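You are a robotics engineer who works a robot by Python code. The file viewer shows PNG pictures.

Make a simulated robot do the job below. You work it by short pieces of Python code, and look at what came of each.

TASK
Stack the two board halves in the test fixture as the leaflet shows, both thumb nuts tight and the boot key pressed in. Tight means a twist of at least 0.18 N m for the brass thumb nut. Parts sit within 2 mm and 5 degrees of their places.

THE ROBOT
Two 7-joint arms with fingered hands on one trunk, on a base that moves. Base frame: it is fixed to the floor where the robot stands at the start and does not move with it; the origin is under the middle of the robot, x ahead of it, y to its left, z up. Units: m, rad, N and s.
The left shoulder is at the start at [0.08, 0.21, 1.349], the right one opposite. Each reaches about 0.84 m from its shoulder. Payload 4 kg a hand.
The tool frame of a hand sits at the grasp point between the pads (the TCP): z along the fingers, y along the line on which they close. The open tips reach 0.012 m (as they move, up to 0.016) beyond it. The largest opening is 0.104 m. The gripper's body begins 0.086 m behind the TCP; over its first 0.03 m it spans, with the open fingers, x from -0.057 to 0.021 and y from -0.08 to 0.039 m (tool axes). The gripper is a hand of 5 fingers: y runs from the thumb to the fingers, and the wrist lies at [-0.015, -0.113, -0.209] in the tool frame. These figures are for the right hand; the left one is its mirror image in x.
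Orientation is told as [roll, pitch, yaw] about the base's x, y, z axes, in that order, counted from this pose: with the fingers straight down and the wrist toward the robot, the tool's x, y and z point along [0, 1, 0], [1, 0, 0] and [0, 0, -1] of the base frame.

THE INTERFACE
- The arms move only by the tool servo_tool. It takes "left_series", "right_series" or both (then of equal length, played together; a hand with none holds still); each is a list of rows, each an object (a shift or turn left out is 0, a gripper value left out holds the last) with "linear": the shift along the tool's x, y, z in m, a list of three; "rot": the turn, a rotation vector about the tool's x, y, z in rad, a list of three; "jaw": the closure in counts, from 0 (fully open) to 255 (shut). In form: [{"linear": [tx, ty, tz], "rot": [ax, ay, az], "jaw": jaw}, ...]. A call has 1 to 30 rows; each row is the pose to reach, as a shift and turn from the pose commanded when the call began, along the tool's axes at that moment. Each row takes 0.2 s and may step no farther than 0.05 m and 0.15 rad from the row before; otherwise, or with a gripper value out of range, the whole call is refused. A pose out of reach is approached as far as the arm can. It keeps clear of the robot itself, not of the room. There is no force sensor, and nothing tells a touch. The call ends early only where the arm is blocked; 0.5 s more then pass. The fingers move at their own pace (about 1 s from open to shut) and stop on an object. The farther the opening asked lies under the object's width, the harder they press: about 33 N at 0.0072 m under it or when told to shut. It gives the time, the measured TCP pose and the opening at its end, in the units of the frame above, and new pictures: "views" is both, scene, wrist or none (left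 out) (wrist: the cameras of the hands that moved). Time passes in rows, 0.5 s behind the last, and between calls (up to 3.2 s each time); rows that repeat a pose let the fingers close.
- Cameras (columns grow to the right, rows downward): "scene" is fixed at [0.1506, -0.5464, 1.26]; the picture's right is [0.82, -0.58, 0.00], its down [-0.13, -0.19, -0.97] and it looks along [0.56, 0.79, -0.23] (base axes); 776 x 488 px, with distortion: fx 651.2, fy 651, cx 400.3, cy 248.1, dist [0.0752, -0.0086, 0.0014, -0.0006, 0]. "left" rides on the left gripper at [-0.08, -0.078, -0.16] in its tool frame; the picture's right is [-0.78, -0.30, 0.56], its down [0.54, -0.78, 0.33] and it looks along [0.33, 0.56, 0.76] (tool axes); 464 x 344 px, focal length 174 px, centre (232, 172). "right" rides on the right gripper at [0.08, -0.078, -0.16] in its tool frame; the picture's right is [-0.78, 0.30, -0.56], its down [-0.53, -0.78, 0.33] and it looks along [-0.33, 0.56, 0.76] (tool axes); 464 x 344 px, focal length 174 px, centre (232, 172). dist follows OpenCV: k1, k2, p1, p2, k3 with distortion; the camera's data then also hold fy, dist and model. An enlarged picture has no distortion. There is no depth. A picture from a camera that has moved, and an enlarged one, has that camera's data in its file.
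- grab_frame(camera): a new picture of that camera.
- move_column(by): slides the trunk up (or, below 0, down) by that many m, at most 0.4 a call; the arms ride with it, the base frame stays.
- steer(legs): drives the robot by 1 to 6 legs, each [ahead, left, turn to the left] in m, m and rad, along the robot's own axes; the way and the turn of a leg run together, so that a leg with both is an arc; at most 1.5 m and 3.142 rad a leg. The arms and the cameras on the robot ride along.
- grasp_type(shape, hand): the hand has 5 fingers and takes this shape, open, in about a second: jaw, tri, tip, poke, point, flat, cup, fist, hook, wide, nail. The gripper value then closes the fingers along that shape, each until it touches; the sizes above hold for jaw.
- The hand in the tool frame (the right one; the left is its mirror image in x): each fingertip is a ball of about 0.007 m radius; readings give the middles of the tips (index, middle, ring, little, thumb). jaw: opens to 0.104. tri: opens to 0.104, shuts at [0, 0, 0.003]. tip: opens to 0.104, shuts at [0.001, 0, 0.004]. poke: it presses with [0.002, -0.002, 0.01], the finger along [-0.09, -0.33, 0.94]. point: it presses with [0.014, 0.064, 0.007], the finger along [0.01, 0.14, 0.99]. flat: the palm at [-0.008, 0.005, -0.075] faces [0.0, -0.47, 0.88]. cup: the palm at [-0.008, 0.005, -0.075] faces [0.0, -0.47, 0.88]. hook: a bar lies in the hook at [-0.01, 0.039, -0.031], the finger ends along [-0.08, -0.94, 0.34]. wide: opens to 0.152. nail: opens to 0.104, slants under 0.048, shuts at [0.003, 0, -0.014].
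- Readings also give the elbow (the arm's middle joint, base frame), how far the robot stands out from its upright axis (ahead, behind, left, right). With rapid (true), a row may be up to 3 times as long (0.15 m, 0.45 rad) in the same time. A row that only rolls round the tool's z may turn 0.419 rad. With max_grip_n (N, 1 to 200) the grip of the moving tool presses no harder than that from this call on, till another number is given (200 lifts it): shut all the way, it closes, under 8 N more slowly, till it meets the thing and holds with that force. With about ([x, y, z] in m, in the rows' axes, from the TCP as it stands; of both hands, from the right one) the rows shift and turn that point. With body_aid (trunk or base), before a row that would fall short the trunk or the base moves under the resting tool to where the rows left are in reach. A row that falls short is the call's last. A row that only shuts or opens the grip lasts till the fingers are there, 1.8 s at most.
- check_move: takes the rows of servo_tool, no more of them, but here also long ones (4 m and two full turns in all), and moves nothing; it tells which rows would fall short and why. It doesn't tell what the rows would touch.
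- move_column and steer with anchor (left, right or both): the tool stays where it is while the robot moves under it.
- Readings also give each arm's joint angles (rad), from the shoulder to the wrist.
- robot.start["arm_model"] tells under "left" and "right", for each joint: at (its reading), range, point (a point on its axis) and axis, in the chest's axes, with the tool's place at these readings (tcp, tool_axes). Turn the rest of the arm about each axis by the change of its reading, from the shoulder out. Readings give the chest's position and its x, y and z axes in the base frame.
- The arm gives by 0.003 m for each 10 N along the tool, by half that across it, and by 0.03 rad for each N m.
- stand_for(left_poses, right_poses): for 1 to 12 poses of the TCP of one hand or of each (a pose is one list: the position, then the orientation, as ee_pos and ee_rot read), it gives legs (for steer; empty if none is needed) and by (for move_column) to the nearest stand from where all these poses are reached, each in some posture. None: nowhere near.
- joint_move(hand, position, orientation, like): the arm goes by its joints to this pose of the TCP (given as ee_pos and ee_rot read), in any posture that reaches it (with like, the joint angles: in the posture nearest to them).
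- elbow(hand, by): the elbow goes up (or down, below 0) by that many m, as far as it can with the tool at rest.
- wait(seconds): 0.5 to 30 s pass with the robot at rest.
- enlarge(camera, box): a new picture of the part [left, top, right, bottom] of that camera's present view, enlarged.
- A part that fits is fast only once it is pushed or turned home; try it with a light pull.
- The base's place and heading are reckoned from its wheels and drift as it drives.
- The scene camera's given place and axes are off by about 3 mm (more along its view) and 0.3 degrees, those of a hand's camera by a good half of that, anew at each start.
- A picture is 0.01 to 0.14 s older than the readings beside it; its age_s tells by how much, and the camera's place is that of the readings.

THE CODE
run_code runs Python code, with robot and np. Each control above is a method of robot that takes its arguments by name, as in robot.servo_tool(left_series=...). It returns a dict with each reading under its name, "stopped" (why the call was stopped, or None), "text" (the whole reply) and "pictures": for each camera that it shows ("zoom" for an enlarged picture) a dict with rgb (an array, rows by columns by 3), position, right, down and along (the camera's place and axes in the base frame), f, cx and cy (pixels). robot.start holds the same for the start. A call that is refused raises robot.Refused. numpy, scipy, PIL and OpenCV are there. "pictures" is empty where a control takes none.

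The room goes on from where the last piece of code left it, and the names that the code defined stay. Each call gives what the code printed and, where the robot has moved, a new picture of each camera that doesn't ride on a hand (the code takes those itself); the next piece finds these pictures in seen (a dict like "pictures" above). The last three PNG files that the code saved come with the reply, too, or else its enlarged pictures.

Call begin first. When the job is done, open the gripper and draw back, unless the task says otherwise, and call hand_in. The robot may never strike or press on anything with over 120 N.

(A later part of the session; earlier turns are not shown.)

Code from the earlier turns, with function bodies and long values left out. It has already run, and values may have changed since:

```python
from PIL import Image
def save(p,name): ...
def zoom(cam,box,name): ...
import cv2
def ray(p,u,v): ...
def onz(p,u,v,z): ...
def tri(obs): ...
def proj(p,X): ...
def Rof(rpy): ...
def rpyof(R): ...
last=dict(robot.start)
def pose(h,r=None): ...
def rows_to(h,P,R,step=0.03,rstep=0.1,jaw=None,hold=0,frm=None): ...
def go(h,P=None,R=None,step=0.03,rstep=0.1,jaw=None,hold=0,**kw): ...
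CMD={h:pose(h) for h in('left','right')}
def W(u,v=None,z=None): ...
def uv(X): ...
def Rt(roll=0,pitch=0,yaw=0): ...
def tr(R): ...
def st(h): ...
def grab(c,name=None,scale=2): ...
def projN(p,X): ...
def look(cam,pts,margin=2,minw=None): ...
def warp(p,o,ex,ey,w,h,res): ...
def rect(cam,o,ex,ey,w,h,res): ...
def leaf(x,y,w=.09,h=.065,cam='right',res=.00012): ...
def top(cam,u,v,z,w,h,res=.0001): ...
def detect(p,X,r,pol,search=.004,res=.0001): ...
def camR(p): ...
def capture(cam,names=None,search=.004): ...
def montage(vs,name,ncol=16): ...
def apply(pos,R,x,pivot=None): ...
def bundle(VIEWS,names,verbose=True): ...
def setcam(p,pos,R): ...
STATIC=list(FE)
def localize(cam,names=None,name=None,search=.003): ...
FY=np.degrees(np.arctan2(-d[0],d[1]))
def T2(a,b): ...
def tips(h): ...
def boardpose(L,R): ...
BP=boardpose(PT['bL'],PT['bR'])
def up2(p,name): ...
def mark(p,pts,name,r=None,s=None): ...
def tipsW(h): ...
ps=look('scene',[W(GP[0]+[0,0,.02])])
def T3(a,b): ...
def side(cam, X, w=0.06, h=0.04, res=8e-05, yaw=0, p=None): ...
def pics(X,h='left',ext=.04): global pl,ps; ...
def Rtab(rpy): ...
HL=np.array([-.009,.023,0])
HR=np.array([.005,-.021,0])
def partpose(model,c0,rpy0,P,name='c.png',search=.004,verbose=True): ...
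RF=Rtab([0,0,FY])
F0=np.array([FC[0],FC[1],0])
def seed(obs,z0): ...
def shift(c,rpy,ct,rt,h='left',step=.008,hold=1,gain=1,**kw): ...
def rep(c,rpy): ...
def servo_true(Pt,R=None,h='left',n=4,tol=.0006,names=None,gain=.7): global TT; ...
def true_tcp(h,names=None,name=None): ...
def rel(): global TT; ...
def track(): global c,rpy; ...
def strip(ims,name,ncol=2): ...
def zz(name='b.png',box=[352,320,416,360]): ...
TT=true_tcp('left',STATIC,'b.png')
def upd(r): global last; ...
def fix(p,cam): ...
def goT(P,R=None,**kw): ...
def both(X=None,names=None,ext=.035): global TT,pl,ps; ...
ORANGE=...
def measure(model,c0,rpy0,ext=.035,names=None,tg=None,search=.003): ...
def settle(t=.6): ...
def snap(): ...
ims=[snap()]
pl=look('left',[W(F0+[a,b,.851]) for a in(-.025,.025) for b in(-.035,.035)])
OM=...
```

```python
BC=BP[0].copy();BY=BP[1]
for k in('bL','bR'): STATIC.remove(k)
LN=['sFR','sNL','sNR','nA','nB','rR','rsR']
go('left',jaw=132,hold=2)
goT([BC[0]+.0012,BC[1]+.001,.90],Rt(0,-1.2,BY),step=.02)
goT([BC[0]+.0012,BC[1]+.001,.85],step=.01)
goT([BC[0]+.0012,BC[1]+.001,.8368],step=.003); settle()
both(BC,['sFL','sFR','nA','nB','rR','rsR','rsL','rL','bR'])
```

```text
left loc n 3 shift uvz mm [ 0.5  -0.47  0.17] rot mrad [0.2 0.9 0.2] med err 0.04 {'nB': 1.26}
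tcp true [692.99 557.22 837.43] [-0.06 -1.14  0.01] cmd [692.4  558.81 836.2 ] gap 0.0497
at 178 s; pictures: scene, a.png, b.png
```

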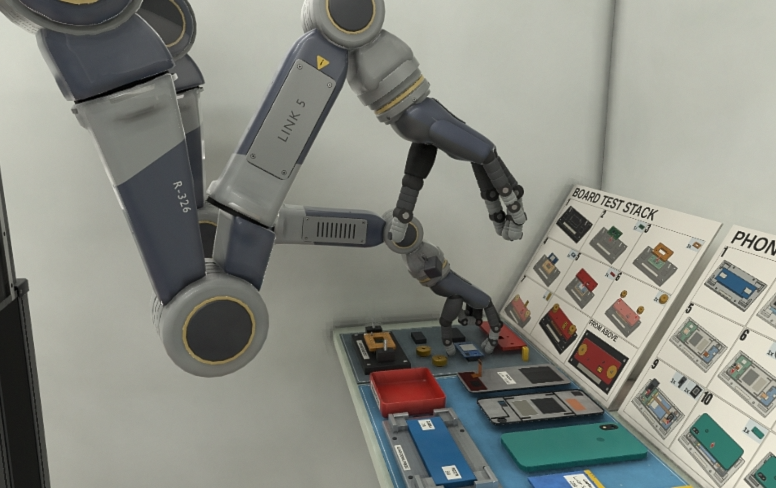

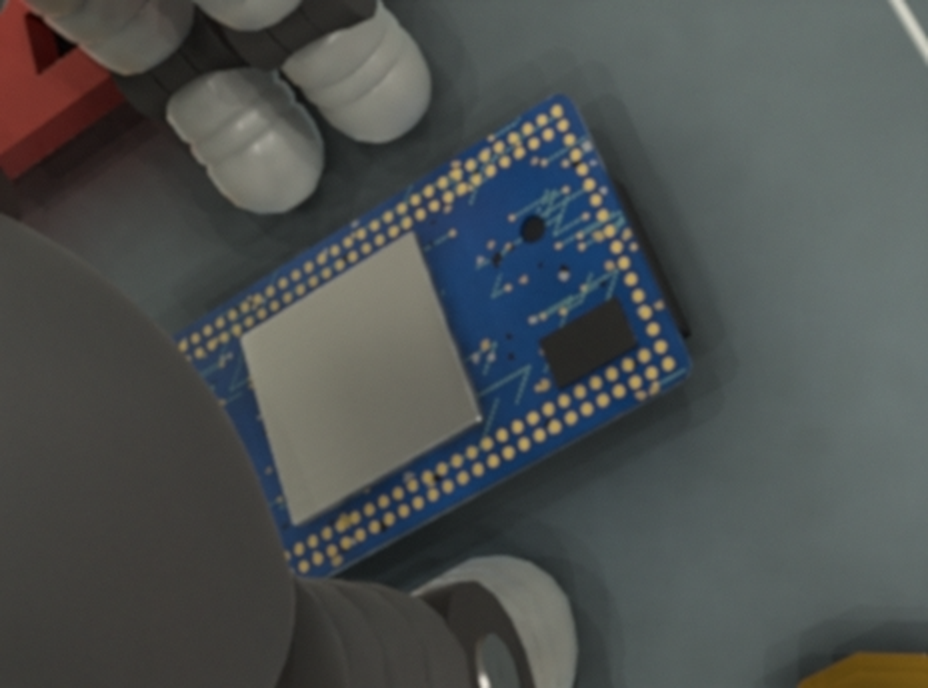

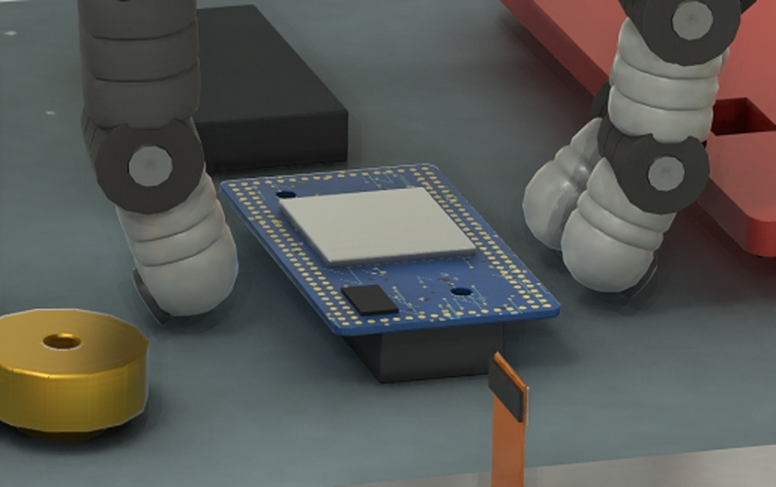

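```python
go('left',jaw=255,max_grip_n=5); settle(); print(last['left_finger_gap'])
i1=look('scene',[W(BC)],minw=70)['rgb']
go('left',CMD['left'][0]+[0,0,.012],step=.003); settle(); print(last['left_finger_gap'])
strip([i1,look('scene',[W(BC)],minw=70)['rgb']],'c.png',1)
```

```text
0.0304
0.0001
at 183 s; pictures: scene, c.png
```

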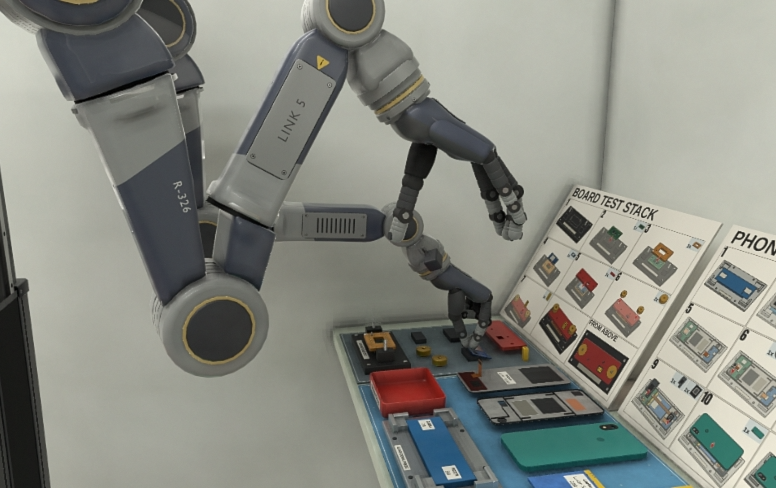

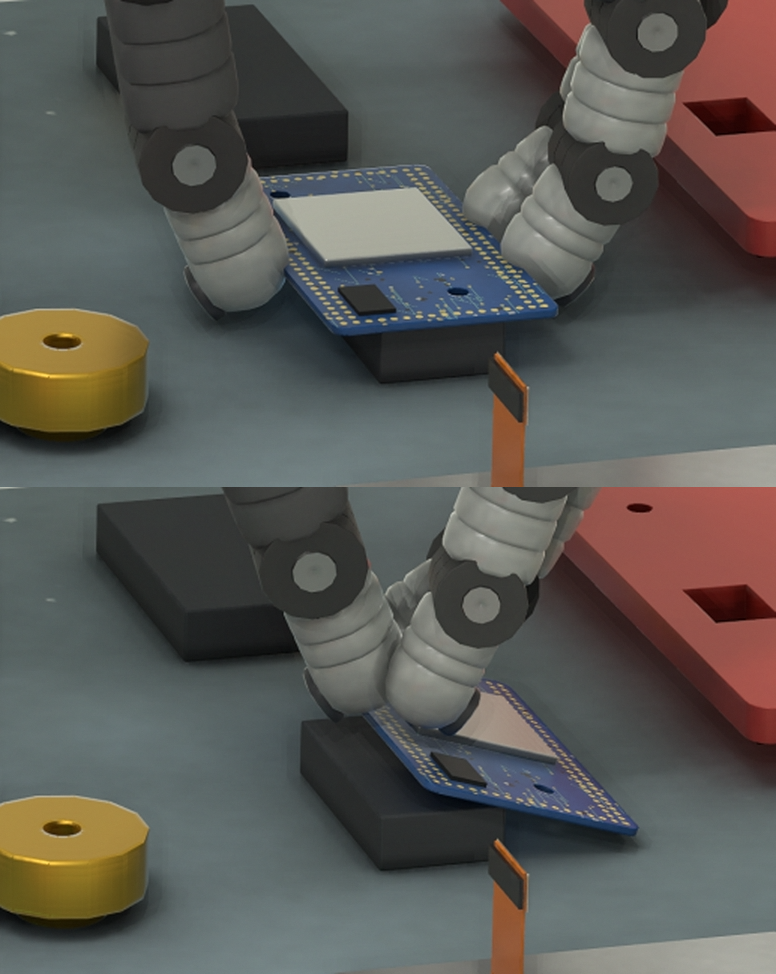

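```python
go('left',CMD['left'][0]+[0,0,.03],step=.01)
go('left',jaw=0,hold=5,max_grip_n=8)
goT([.69,.60,.91],Rt(0,0,0)); settle()
both([.703,.556,.83],['sFL','sFR','nA','nB','rR','rsR','rsL','rL'])
```

```text
left loc n 6 shift uvz mm [ 0.48  0.57 -0.37] rot mrad [ 0.1 -0.8 -0.2] med err 0.05 {}
tcp true [690.02 598.37 908.25] [-0.25 -0.25 -0.03] cmd [689.1 601.2 909.4] gap 0.0979
at 191 s; pictures: scene, a.png, b.png
```

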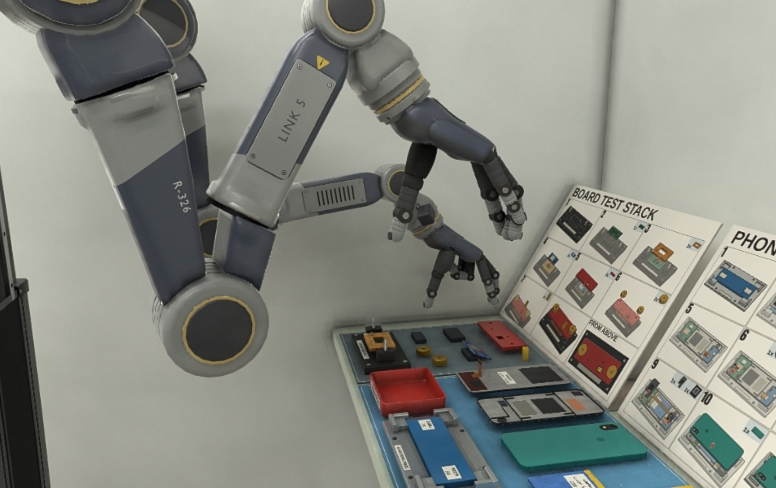

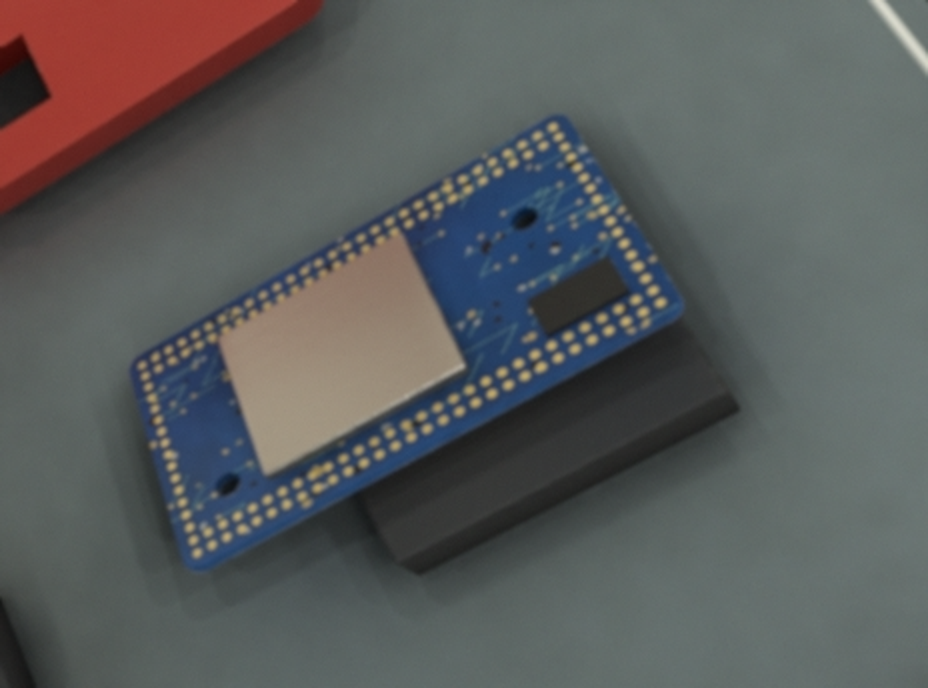

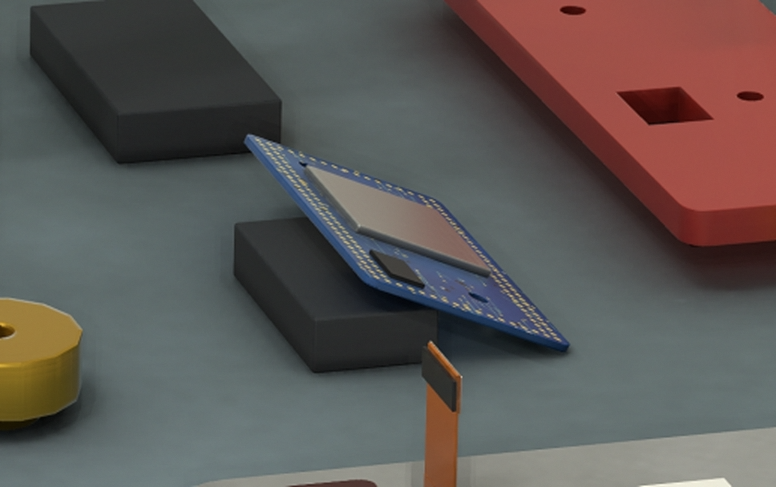

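```python
c,rpy=seed([(pl,(524,217),HR),(pl,(228,484),HL),(pl,(553,127),[.016,-.029,0]),(pl,(660,303),[-.016,-.029,0]),(pl,(197,553),[-.016,.029,0]),(pl,(142,367),[.016,.029,0]),(ps,(479,297),HR),(ps,(569,343),[.0175,-.0305,0]),(ps,(246,134),[-.0175,.0305,0]),(ps,(367,276),[-.0175,-.0305,0])],np.r_[705,556,830,0,20,0])
print('riser NR top',T3((729,390),(315,320)),'NL top',T3((402,556),(235,223)),'NR bottom',T3((740,409),(314,372)))
print('FR top',uv(onz(ps,436,311,.8315))*1000)
for x in([-.018,0,0],[.018,0,0]): print((c+Rtab(rpy)@x)*1000)
print(tips('left'))
p=look('scene',[W(.69,.60,.915)],minw=110); save(p,'c.png')
```

```text
[705.85 556.4  831.13  -0.35  23.3   -0.43] [0.22 0.2  0.09 0.11 0.13 0.21 0.26 0.07 0.12 0.4 ]
riser NR top (array([681.38, 526.7 , 831.65]), [0.04, 0.04]) NL top (array([681.5 , 565.62, 832.03]), [0.29, 0.29]) NR bottom (array([681.55, 527.13, 823.05]), [0.05, 0.05])
FR top [700.374  526.1948 831.5   ]
[689.3142 556.5253 838.2526]
[722.3773 556.2744 824.0129]
[[ -9.4  58.2   2.3]
 [  9.4  58.9   4.5]
 [ 24.3  -7.  -55.5]
 [ 35.7  -9.  -62.4]
 [  0.  -59.2   1.9]]
at 191 s; pictures: c.png
```

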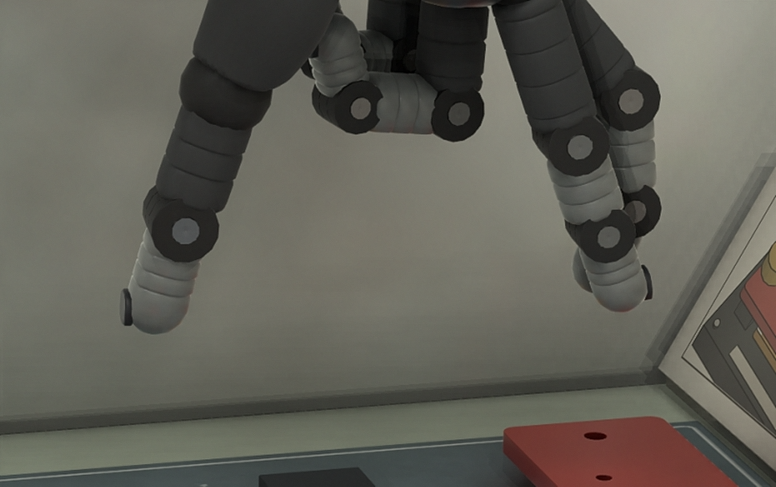

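```python
upd(robot.grasp_type(shape='tip',hand='left')); go('left',jaw=0,hold=3); print(tips('left'))
Rp=Rt(0,9,0); ti=np.array([.0,.0578,.0025])
def goI(X,R=Rp,t=ti,**kw): return goT(np.array(X)-uv(R@t),R,**kw)
goI([.6965,.557,.89],step=.015)
goI([.6965,.557,.848],step=.008); settle(); st('left')
print([(uv(x)*1000).round(1) for x in tipsW('left')[[0,4]]])
both([.70,.556,.835],['sFL','sFR','sNR','nA','nB','rR','rsR','rsL','rL'])
save(look('scene',[W(.63,.557,.85)],minw=160),'c.png')
```

```text
[[  0.1  58.    1.7]
 [  9.1  -3.7 -46.9]
 [ 24.3  -7.  -55.5]
 [ 35.7  -9.  -62.4]
 [  0.1 -59.2   1.9]]
left uvz [0.6392 0.5568 0.8591] rpy [-0.17  8.77  0.15] gap 0.0908 elbow [0.259 0.572 1.053] q [0.417, 0.215, -0.407, 1.415, 0.094, -1.119, -0.012]
[array([696.3, 557. , 848.6]), array([580.4, 556.7, 866.2])]
left loc n 7 shift uvz mm [ 0.38 -1.39 -0.49] rot mrad [-2.1  1.5 -0.5] med err 0.03 {'nB': 0.65}
tcp true [639.89 556.84 860.15] [-0.22  8.86  0.07] cmd [638.9  558.2  858.91] gap 0.0908
at 200 s; pictures: scene, a.png, b.png, c.png
```

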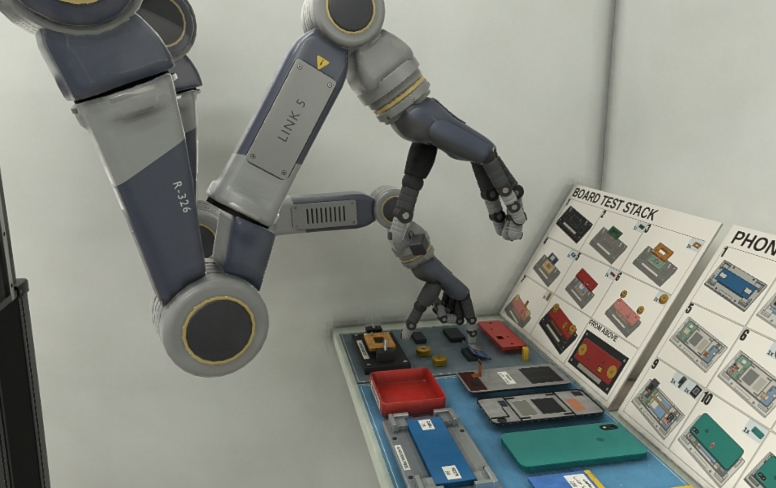

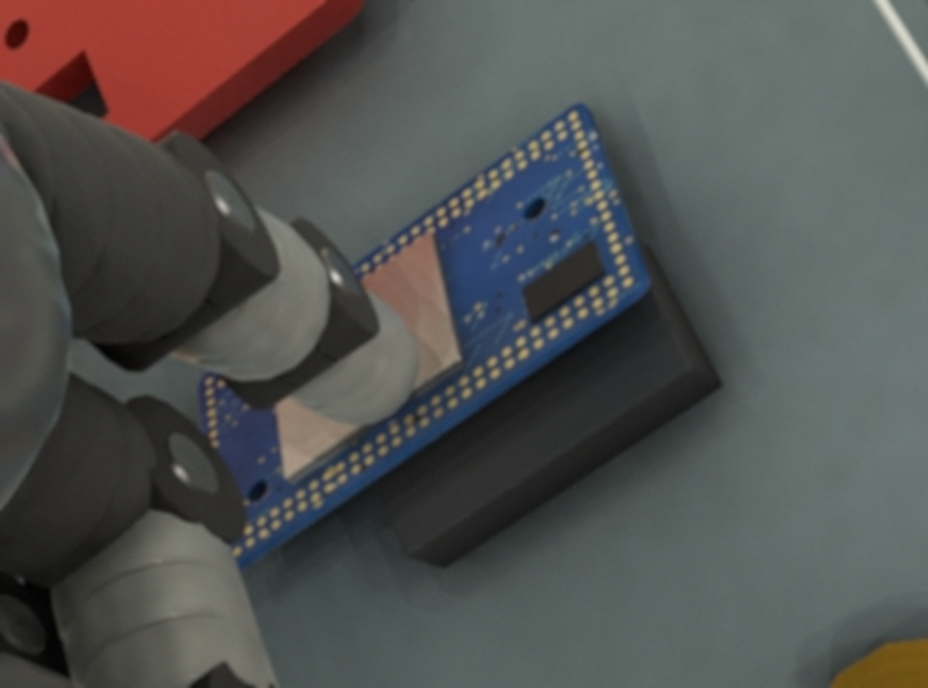

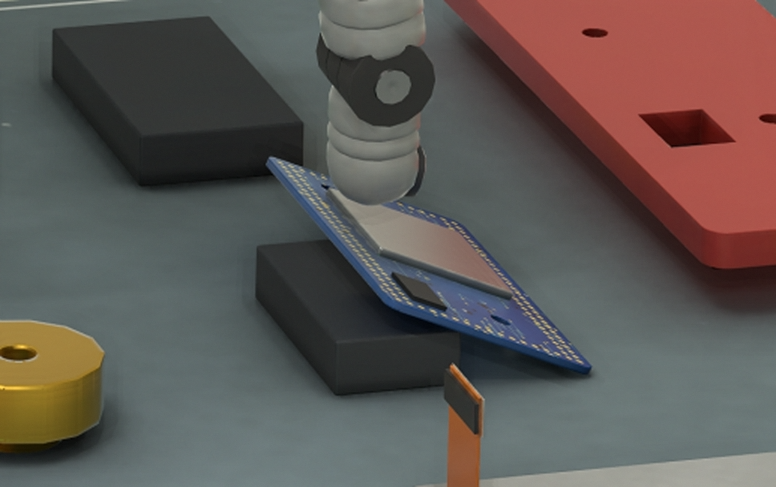

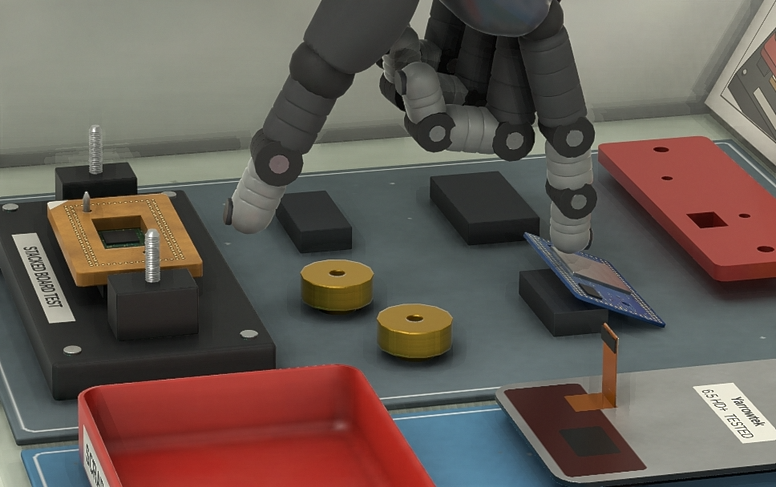

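```python
Rp=Rt(0,11,0)
def snapB(): return zz(None,[440,330,504,370])['rgb'][60:420,130:650]
ims=[]
for z in(.8445,.8425,.841,.840):
    goI([.696,.557,z],Rp,step=.001); ims.append(snapB())
strip(ims,'c.png')
```

```text
at 205 s; pictures: scene, c.png
```

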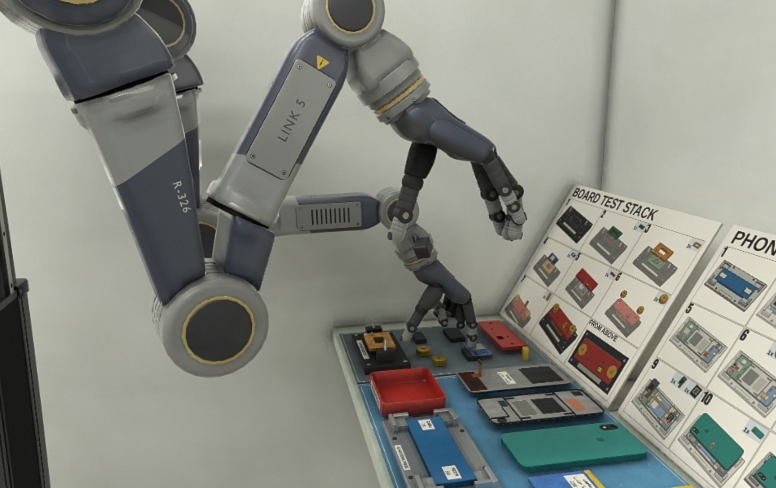

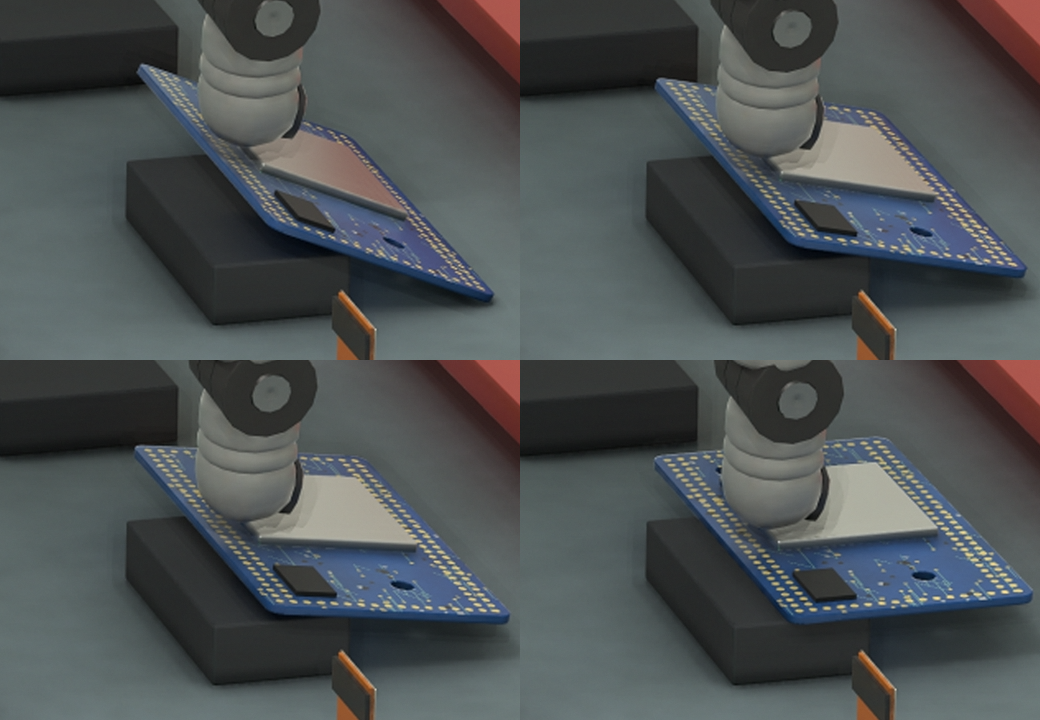

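```python
ims=[]
goI([.696,.557,.8393],Rp,step=.001)
for u in(.693,.689,.686,.684):
    goI([u,.557,.8393],Rp,step=.001); ims.append(snapB())
strip(ims,'c.png')
```

```text
at 213 s; pictures: scene, c.png
```

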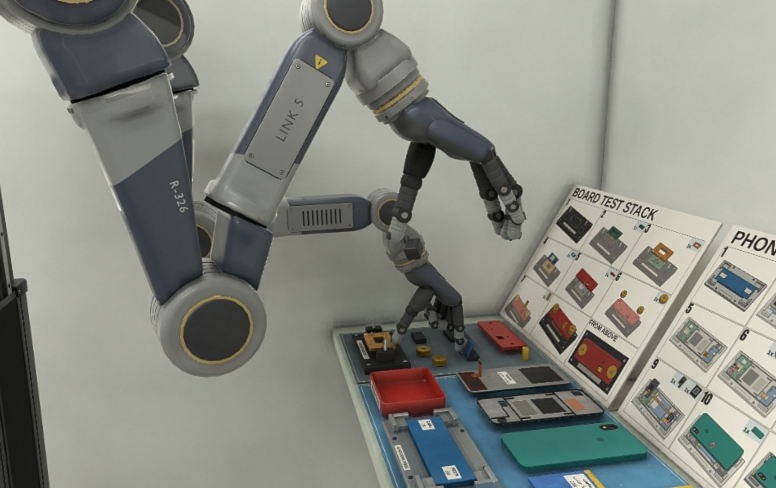

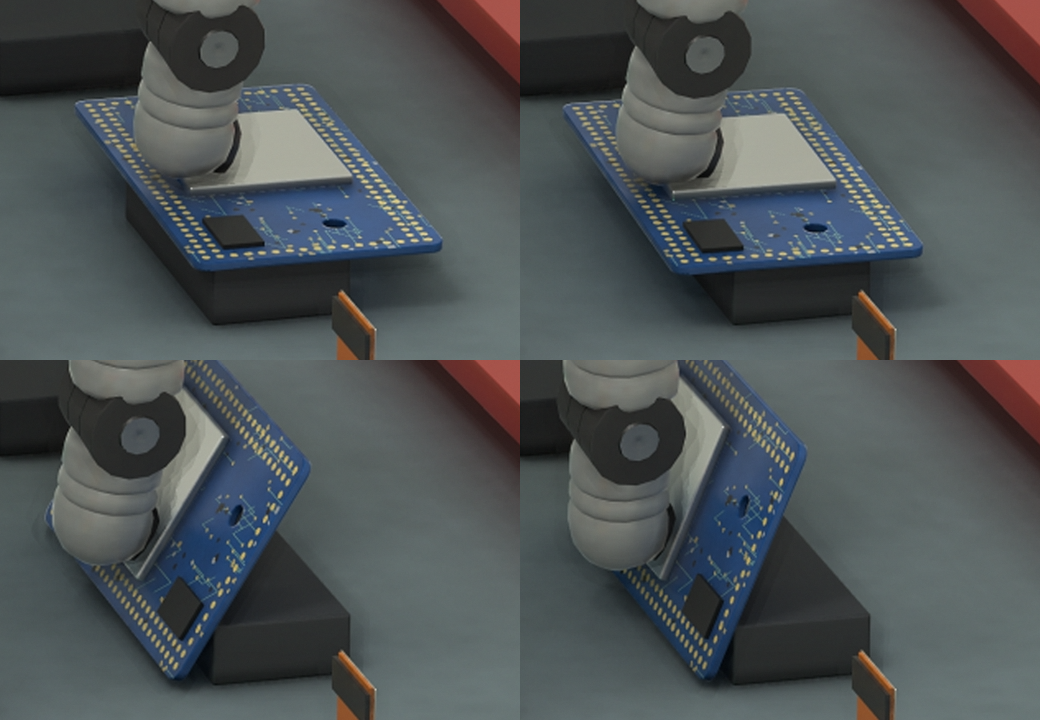

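```python
st('left'); print(tips('left'))
both([.685,.556,.835],['sFL','sFR','sNR','nA','nB','rR','rsR','rsL','rL'])
tw=TT[0]+np.array(last['left_fingertips'])@TT[1].T; print([(uv(x)*1000).round(1) for x in tw[[0,4]]])
save(look('scene',[W(.63,.557,.85)],minw=160),'c.png')
```

```text
left uvz [0.6212 0.5564 0.851 ] rpy [ 0.   11.63  0.09] gap 0.0932 elbow [0.256 0.568 1.053] q [0.415, 0.199, -0.405, 1.414, 0.082, -1.154, -0.014]
[[ -0.4  52.8   4.3]
 [  9.1  -3.7 -46.9]
 [ 24.3  -7.  -55.5]
 [ 35.7  -9.  -62.4]
 [  1.  -59.9   2. ]]
left loc n 6 shift uvz mm [-0.49  1.19  0.32] rot mrad [0.1 2.6 0.4] med err 0.07 {'sFL': 0.3}
tcp true [619.78 556.73 851.55] [ 0.13 11.92  0.17] cmd [626.84 558.2  852.18] gap 0.0932
[array([670.6, 556.5, 836.4]), array([560.8, 557.6, 862. ])]
at 217 s; pictures: a.png, b.png, c.png
```

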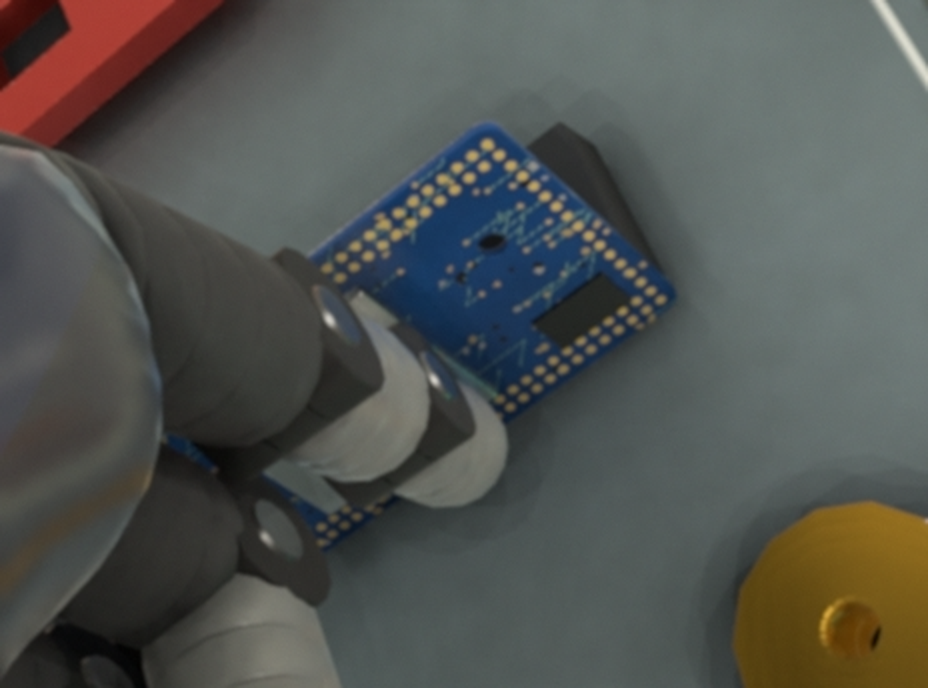

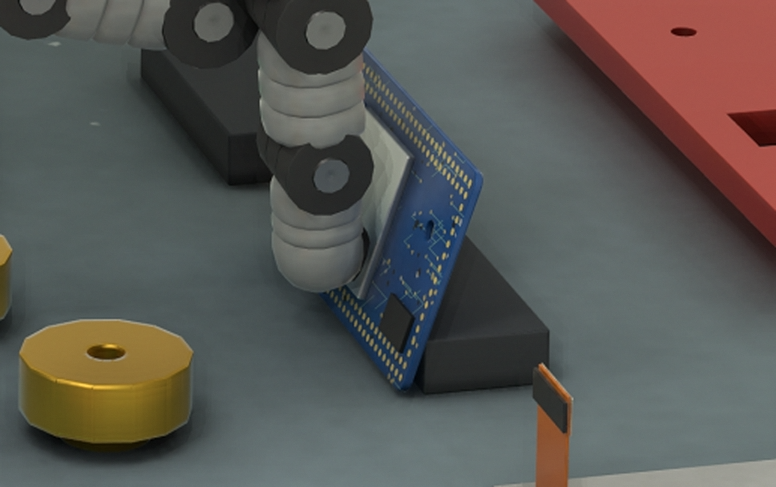

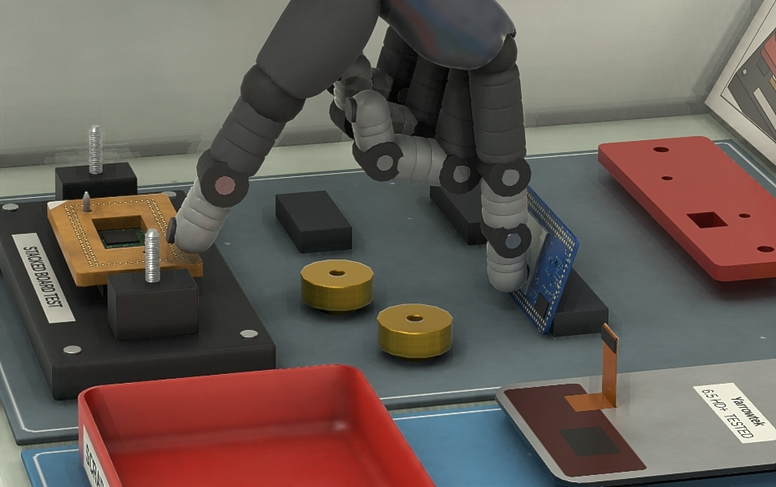

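```python
print(last['text']); settle(); print(last['text'])
```

```text
t: 212.4
left_ee_pos: [0.7871, 0.2756, 0.851]
left_ee_rot: [0.0, 0.203, -0.392]
left_finger_gap: 0.0932
left_shape: tip
left_fingertips: [[-0.0004, 0.0528, 0.0043], [0.0091, -0.0037, -0.0469], [0.0243, -0.007, -0.0555], [0.0357, -0.009, -0.0624], [0.001, -0.0599, 0.002]]
left_joint angles: [0.415, 0.199, -0.405, 1.414, 0.082, -1.154, -0.014]
left_elbow: [0.4542, 0.4265, 1.0534]
right_ee_pos: [0.5812, -0.0246, 1.1203]
right_ee_rot: [0.002, 0.002, -0.39]
right_finger_gap: 0.1038
right_shape: jaw
right_fingertips: [[0.006, 0.0579, 0.0027], [-0.0113, 0.0585, 0.0044], [-0.0282, 0.0587, 0.0009], [-0.0432, 0.0561, -0.0189], [-0.0003, -0.059, 0.0023]]
right_joint angles: [-0.326, 0.358, 0.059, 2.244, -0.188, -1.965, 0.131]
right_elbow: [0.3345, 0.0252, 1.0619]
left joints allow a turn about the tool's z of: [1.92, -2.269]
trunk travel left (down, up): [-0.724, 0.116]
robot x, y, heading: [0.2507, 0.2564, -0.399]
stands out: [0.543, 0.27, 0.295, 0.292]
chest position: [0.2565, 0.2556, 1.3501]
chest axes: [[0.9228, -0.3852, 0.0002], [0.3852, 0.9228, -0.0002], [-0.0001, 0.0003, 1.0]]
t: 219.9
left_ee_pos: [0.7849, 0.277, 0.851]
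left_ee_rot: [0.004, 0.208, -0.391]
left_finger_gap: 0.0939
left_shape: tip
left_fingertips: [[0.0003, 0.0569, 0.0034], [0.0091, -0.0037, -0.0469], [0.0243, -0.007, -0.0555], [0.0357, -0.009, -0.0624], [0.001, -0.0599, 0.002]]
left_joint angles: [0.417, 0.194, -0.405, 1.417, 0.08, -1.159, -0.014]
left_elbow: [0.4503, 0.4289, 1.0508]
right_ee_pos: [0.5803, -0.0242, 1.1205]
right_ee_rot: [0.002, 0.002, -0.39]
right_finger_gap: 0.1038
right_shape: jaw
right_fingertips: [[0.006, 0.0579, 0.0027], [-0.0113, 0.0585, 0.0044], [-0.0282, 0.0587, 0.0009], [-0.0432, 0.0561, -0.0189], [-0.0003, -0.059, 0.0023]]
right_joint angles: [-0.326, 0.358, 0.059, 2.244, -0.188, -1.965, 0.131]
right_elbow: [0.3345, 0.0252, 1.0619]
trunk travel left (down, up): [-0.724, 0.116]
robot x, y, heading: [0.2508, 0.2564, -0.399]
stands out: [0.542, 0.27, 0.296, 0.292]
chest position: [0.2551, 0.2567, 1.3509]
chest axes: [[0.9228, -0.3853, 0.0013], [0.3853, 0.9228, -0.0003], [-0.0011, 0.0007, 1.0]]
at 220 s; pictures: scene
```

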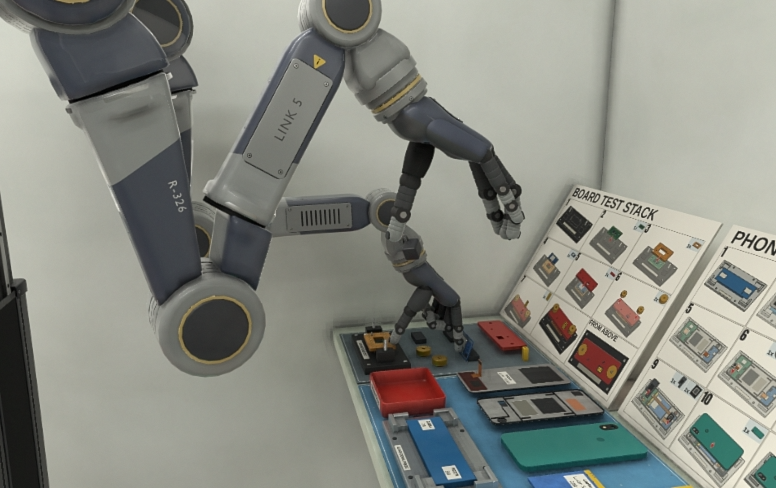

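```python
ims=[]
def snapB(): return zz(None,[436,326,500,366])['rgb'][20:440,130:650]
goI([.6735,.557,.8365],Rp,step=.0015); settle(1.0); ims.append(snapB()); st('left'); print(tips('left')[0],last['chest position'])
goI([.6745,.557,.8378],Rp,step=.0005); settle(); ims.append(snapB()); st('left'); print(tips('left')[0],last['chest position'])
strip(ims,'c.png')
```

```text
left uvz [0.6138 0.5561 0.8478] rpy [ 0.17 11.29  0.2 ] gap 0.099 elbow [0.244 0.564 1.051] q [0.424, 0.162, -0.4, 1.442, 0.07, -1.143, -0.024]
[ 0.4 59.8  2.1] [0.2577, 0.2547, 1.3493]
left uvz [0.6174 0.5564 0.8521] rpy [ 0.17 10.94  0.15] gap 0.0921 elbow [0.243 0.565 1.054] q [0.424, 0.166, -0.4, 1.449, 0.073, -1.143, -0.026]
[-0.4 56.   2.6] [0.2585, 0.2549, 1.3504]
at 227 s; pictures: scene, c.png
```

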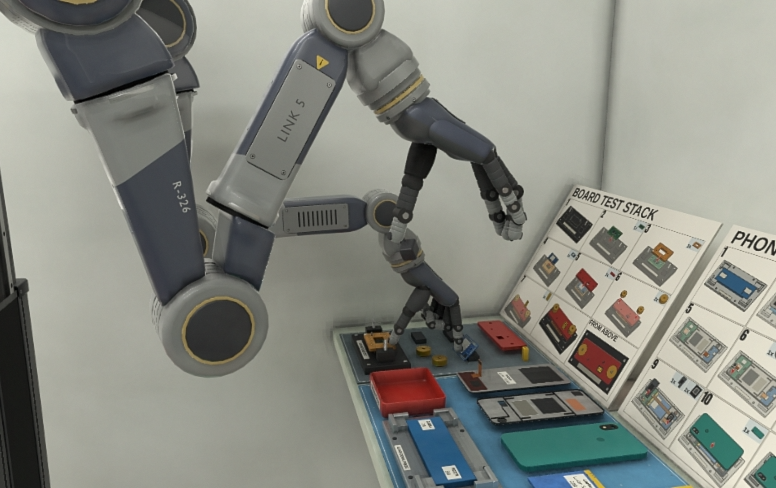

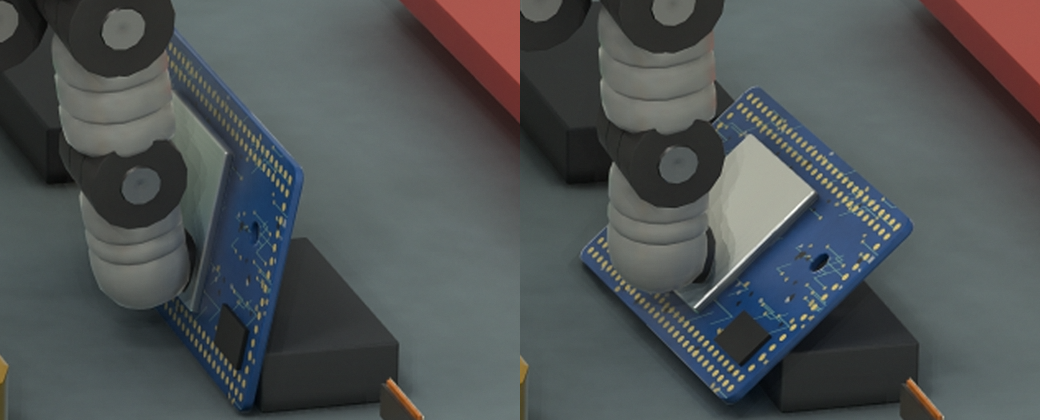

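```python
ims=[]
for u,z in[(.677,.839),(.6795,.8397),(.682,.840),(.6845,.840)]:
    goI([u,.557,z],Rp,step=.0007); settle(); ims.append(snapB()); print(tips('left')[0],last['chest position'])
strip(ims,'c.png')
```

```text
[-1.2 54.3  4.5] [0.2585, 0.2549, 1.3504]
[ 0.1 56.8  3.4] [0.2584, 0.2549, 1.3504]
[-1.5 60.9  0.9] [0.2583, 0.2549, 1.3504]
[ 0.1 59.6  1.1] [0.2584, 0.2549, 1.3504]
at 237 s; pictures: scene, c.png
```

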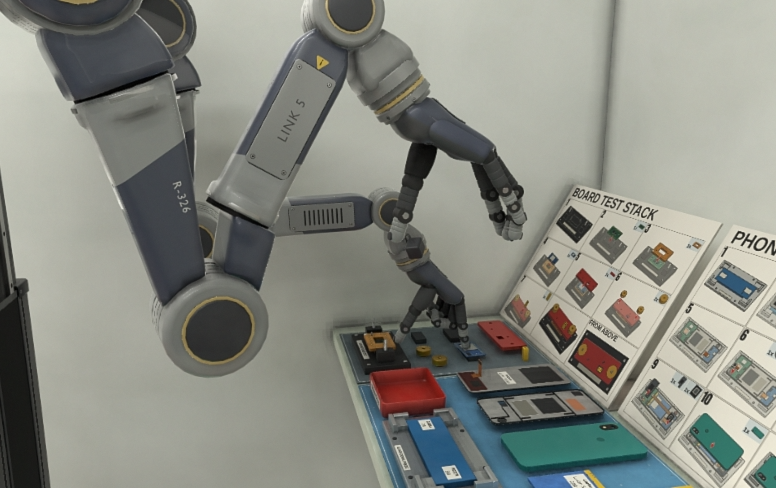

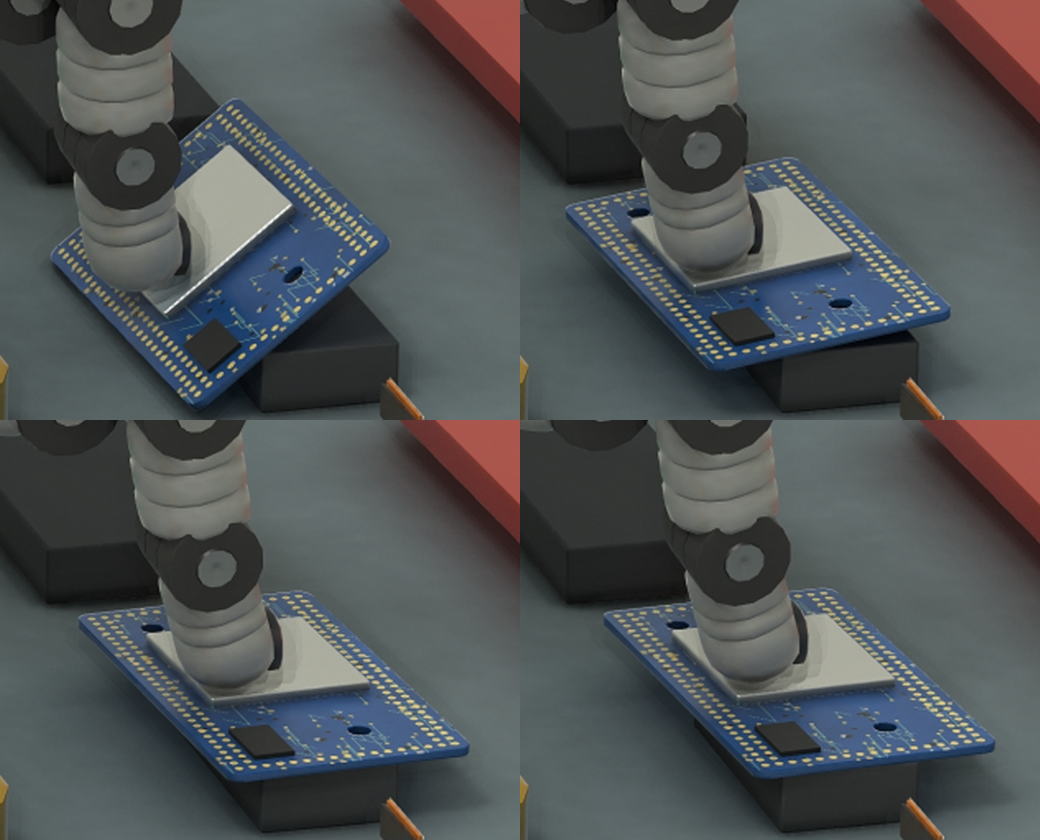

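```python
goI([.6845,.557,.846],Rp,step=.001); goI([.6845,.557,.89],Rp,step=.01)
goT([.69,.61,.91],Rt(0,0,0),step=.02); upd(robot.grasp_type(shape='tri',hand='left')); go('left',jaw=132,hold=4); settle()
both([.692,.556,.83],['sFL','sFR','nA','nB','rR','rsR','rsL','rL'])
BLUE=dict(main=[('L',HL,.0015,-1,('scene','left')),('R',HR,.0015,-1,('scene','left'))],
  fine=[('p',np.array([a,b,0])/1000,.0007,1,('left',)) for a,b in[(16,-29),(-16,-29),(0,-29),(16,-21),(-16,-21),(16,15),(16,5)]])
c,rpy=partpose(BLUE,[.693,.5565,.8328],[0,0,0],{'left':pl,'scene':ps},search=.004)
```

```text
left loc n 4 shift uvz mm [1.33 0.09 0.25] rot mrad [-0.7 -1.1  0.6] med err 0.03 {}
tcp true [690.03 609.25 910.15] [-0.05  0.08  0.03] cmd [689.1 611.2 909.4] gap 0.0502
part c [693.56 557.75 832.79] rpy [-0.14  0.27  3.26] res [('Ll', 0.12), ('Ls', 0.01), ('Rl', 0.02), ('Rs', 0.02), ('pl', 0.08), ('pl', 0.03), ('pl', 0.01), ('pl', 0.05), ('pl', 0.0), ('pl', 0.03), ('pl', 0.09)]
at 245 s; pictures: scene, a.png, b.png, c.png
```

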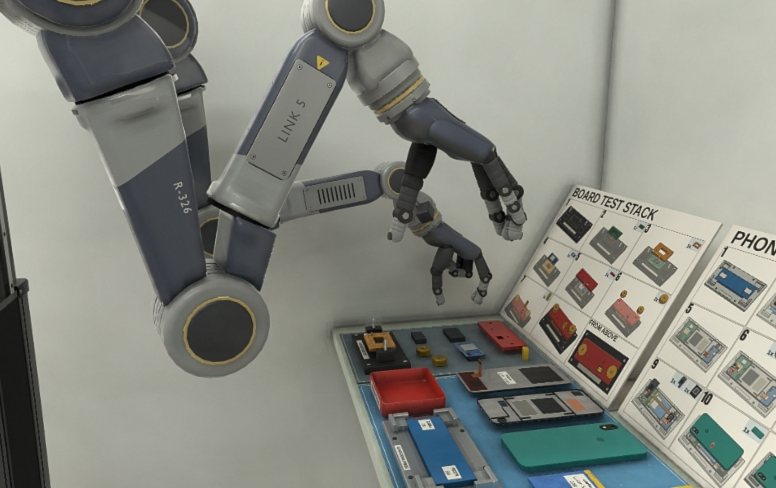

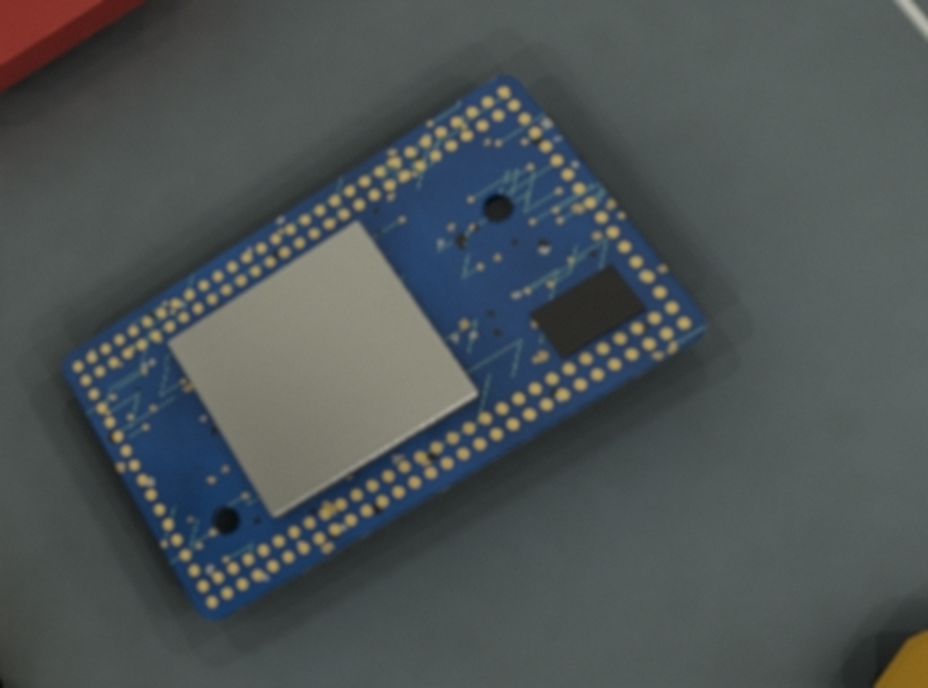

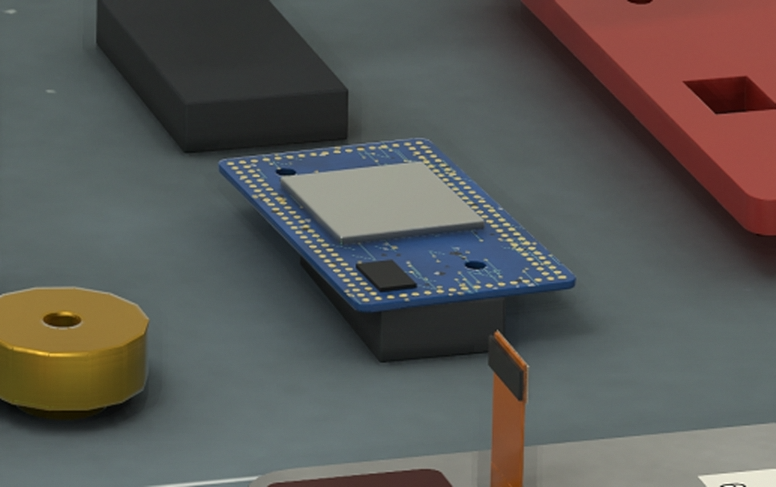

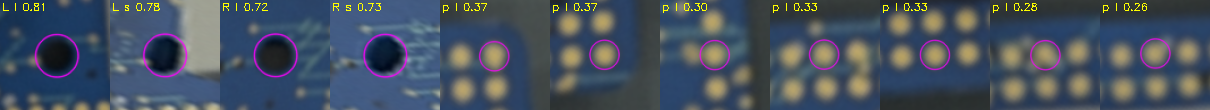

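```python
BC=c.copy();BC[2]=.8328;BY=rpy[2]
goT([BC[0]+.0008,BC[1]+.001,.87],Rt(0,0.2,BY),step=.015)
goT([BC[0]+.0008,BC[1]+.001,.842],step=.007)
go('left',jaw=146,hold=2)
goT([BC[0]+.0008,BC[1]+.001,.8357],step=.0015); settle()
print(tips('left')[[0,1,4]])
def overlay(c,rpy,name='b.png',hw=.018,t=.0012):
    im=ps['rgb'].copy()
    for s in(-1,1):
        for vv in(-.009,0,.009):
            a=projN(ps,W(c+Rtab(rpy)@[s*hw,vv,-t/2]));b=projN(ps,W(c+Rtab(rpy)@[s*(hw+.016),vv,-t/2]))
            if (s<0 and vv==0) or (s>0 and vv!=0): cv2.line(im,tuple((a*16-8).astype(int)),tuple((b*16-8).astype(int)),(255,0,255),1,cv2.LINE_AA,4)
    Image.fromarray(im).save(name)
both(BC,['sFL','sFR','nA','rR','rsR','rsL','rL']); overlay(BC,[0,0,BY])
```

```text
[[ -9.1  29.    3.8]
 [  8.9  29.1   4.2]
 [  0.  -29.9   3.5]]
left loc n 2 shift uvz mm [0.62 0.36 0.88] rot mrad [ 0.   0.2 -0.8] med err 0.01 {}
tcp true [693.87 558.67 835.77] [-0.04  0.35  3.06] cmd [693.46 559.95 835.1 ] gap 0.0438
at 251 s; pictures: scene, a.png, b.png
```

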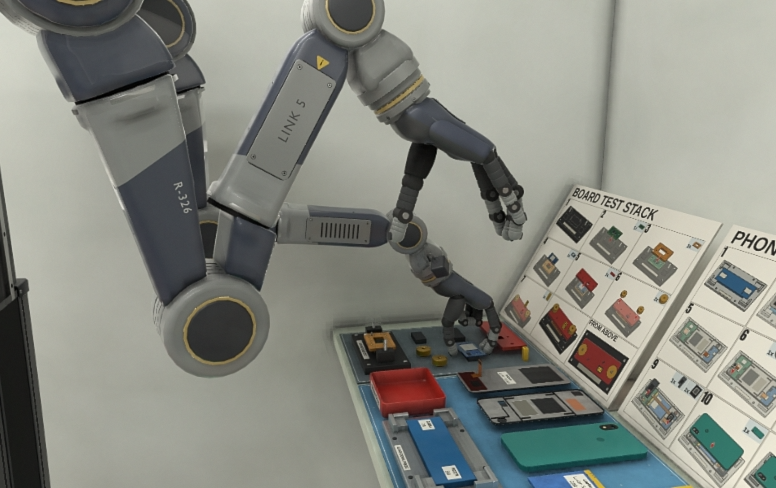

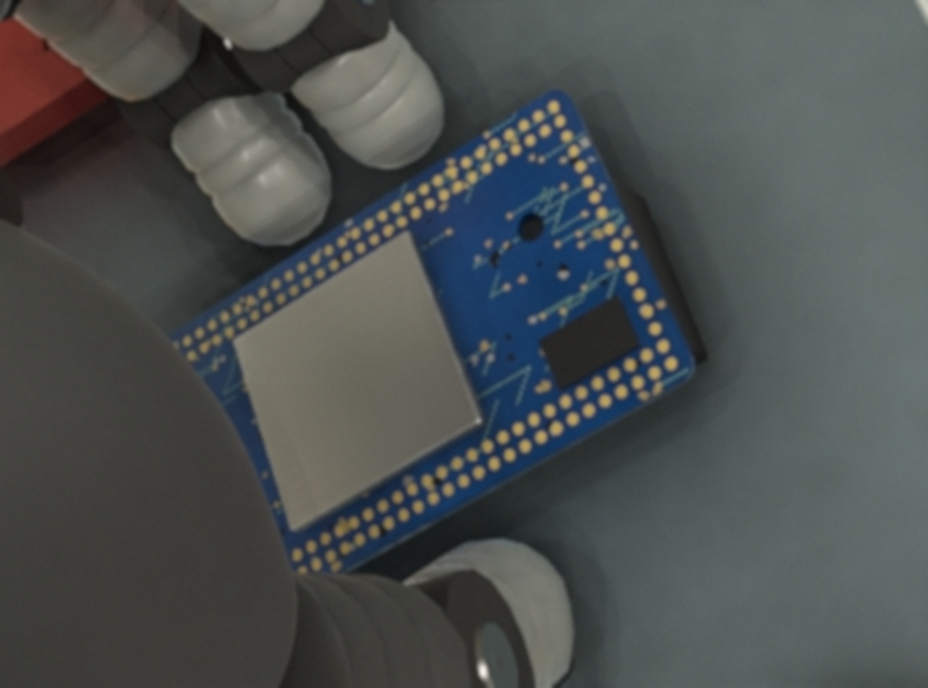

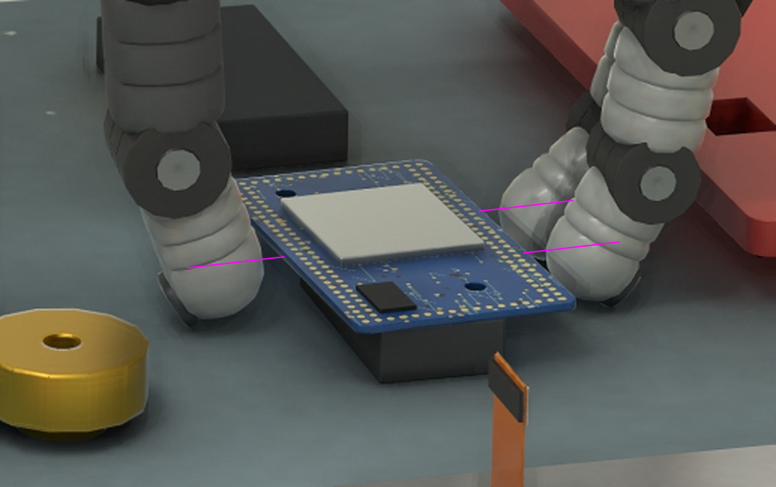

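```python
goT([BC[0]+.0008,BC[1]+.001,.8360],Rt(0,-.5,BY),step=.0015); settle()
go('left',jaw=184,max_grip_n=6,hold=5); settle()
print(tips('left')[[0,1,4]],last['left_finger_gap'])
ps=look('scene',[W(BC)],minw=70); overlay(BC,[0,0,BY])
```

```text
[[ -8.6  18.    4.5]
 [  8.6  18.5   3.9]
 [  0.2 -20.3   3.2]] 0.0235
at 254 s; pictures: scene, b.png
```

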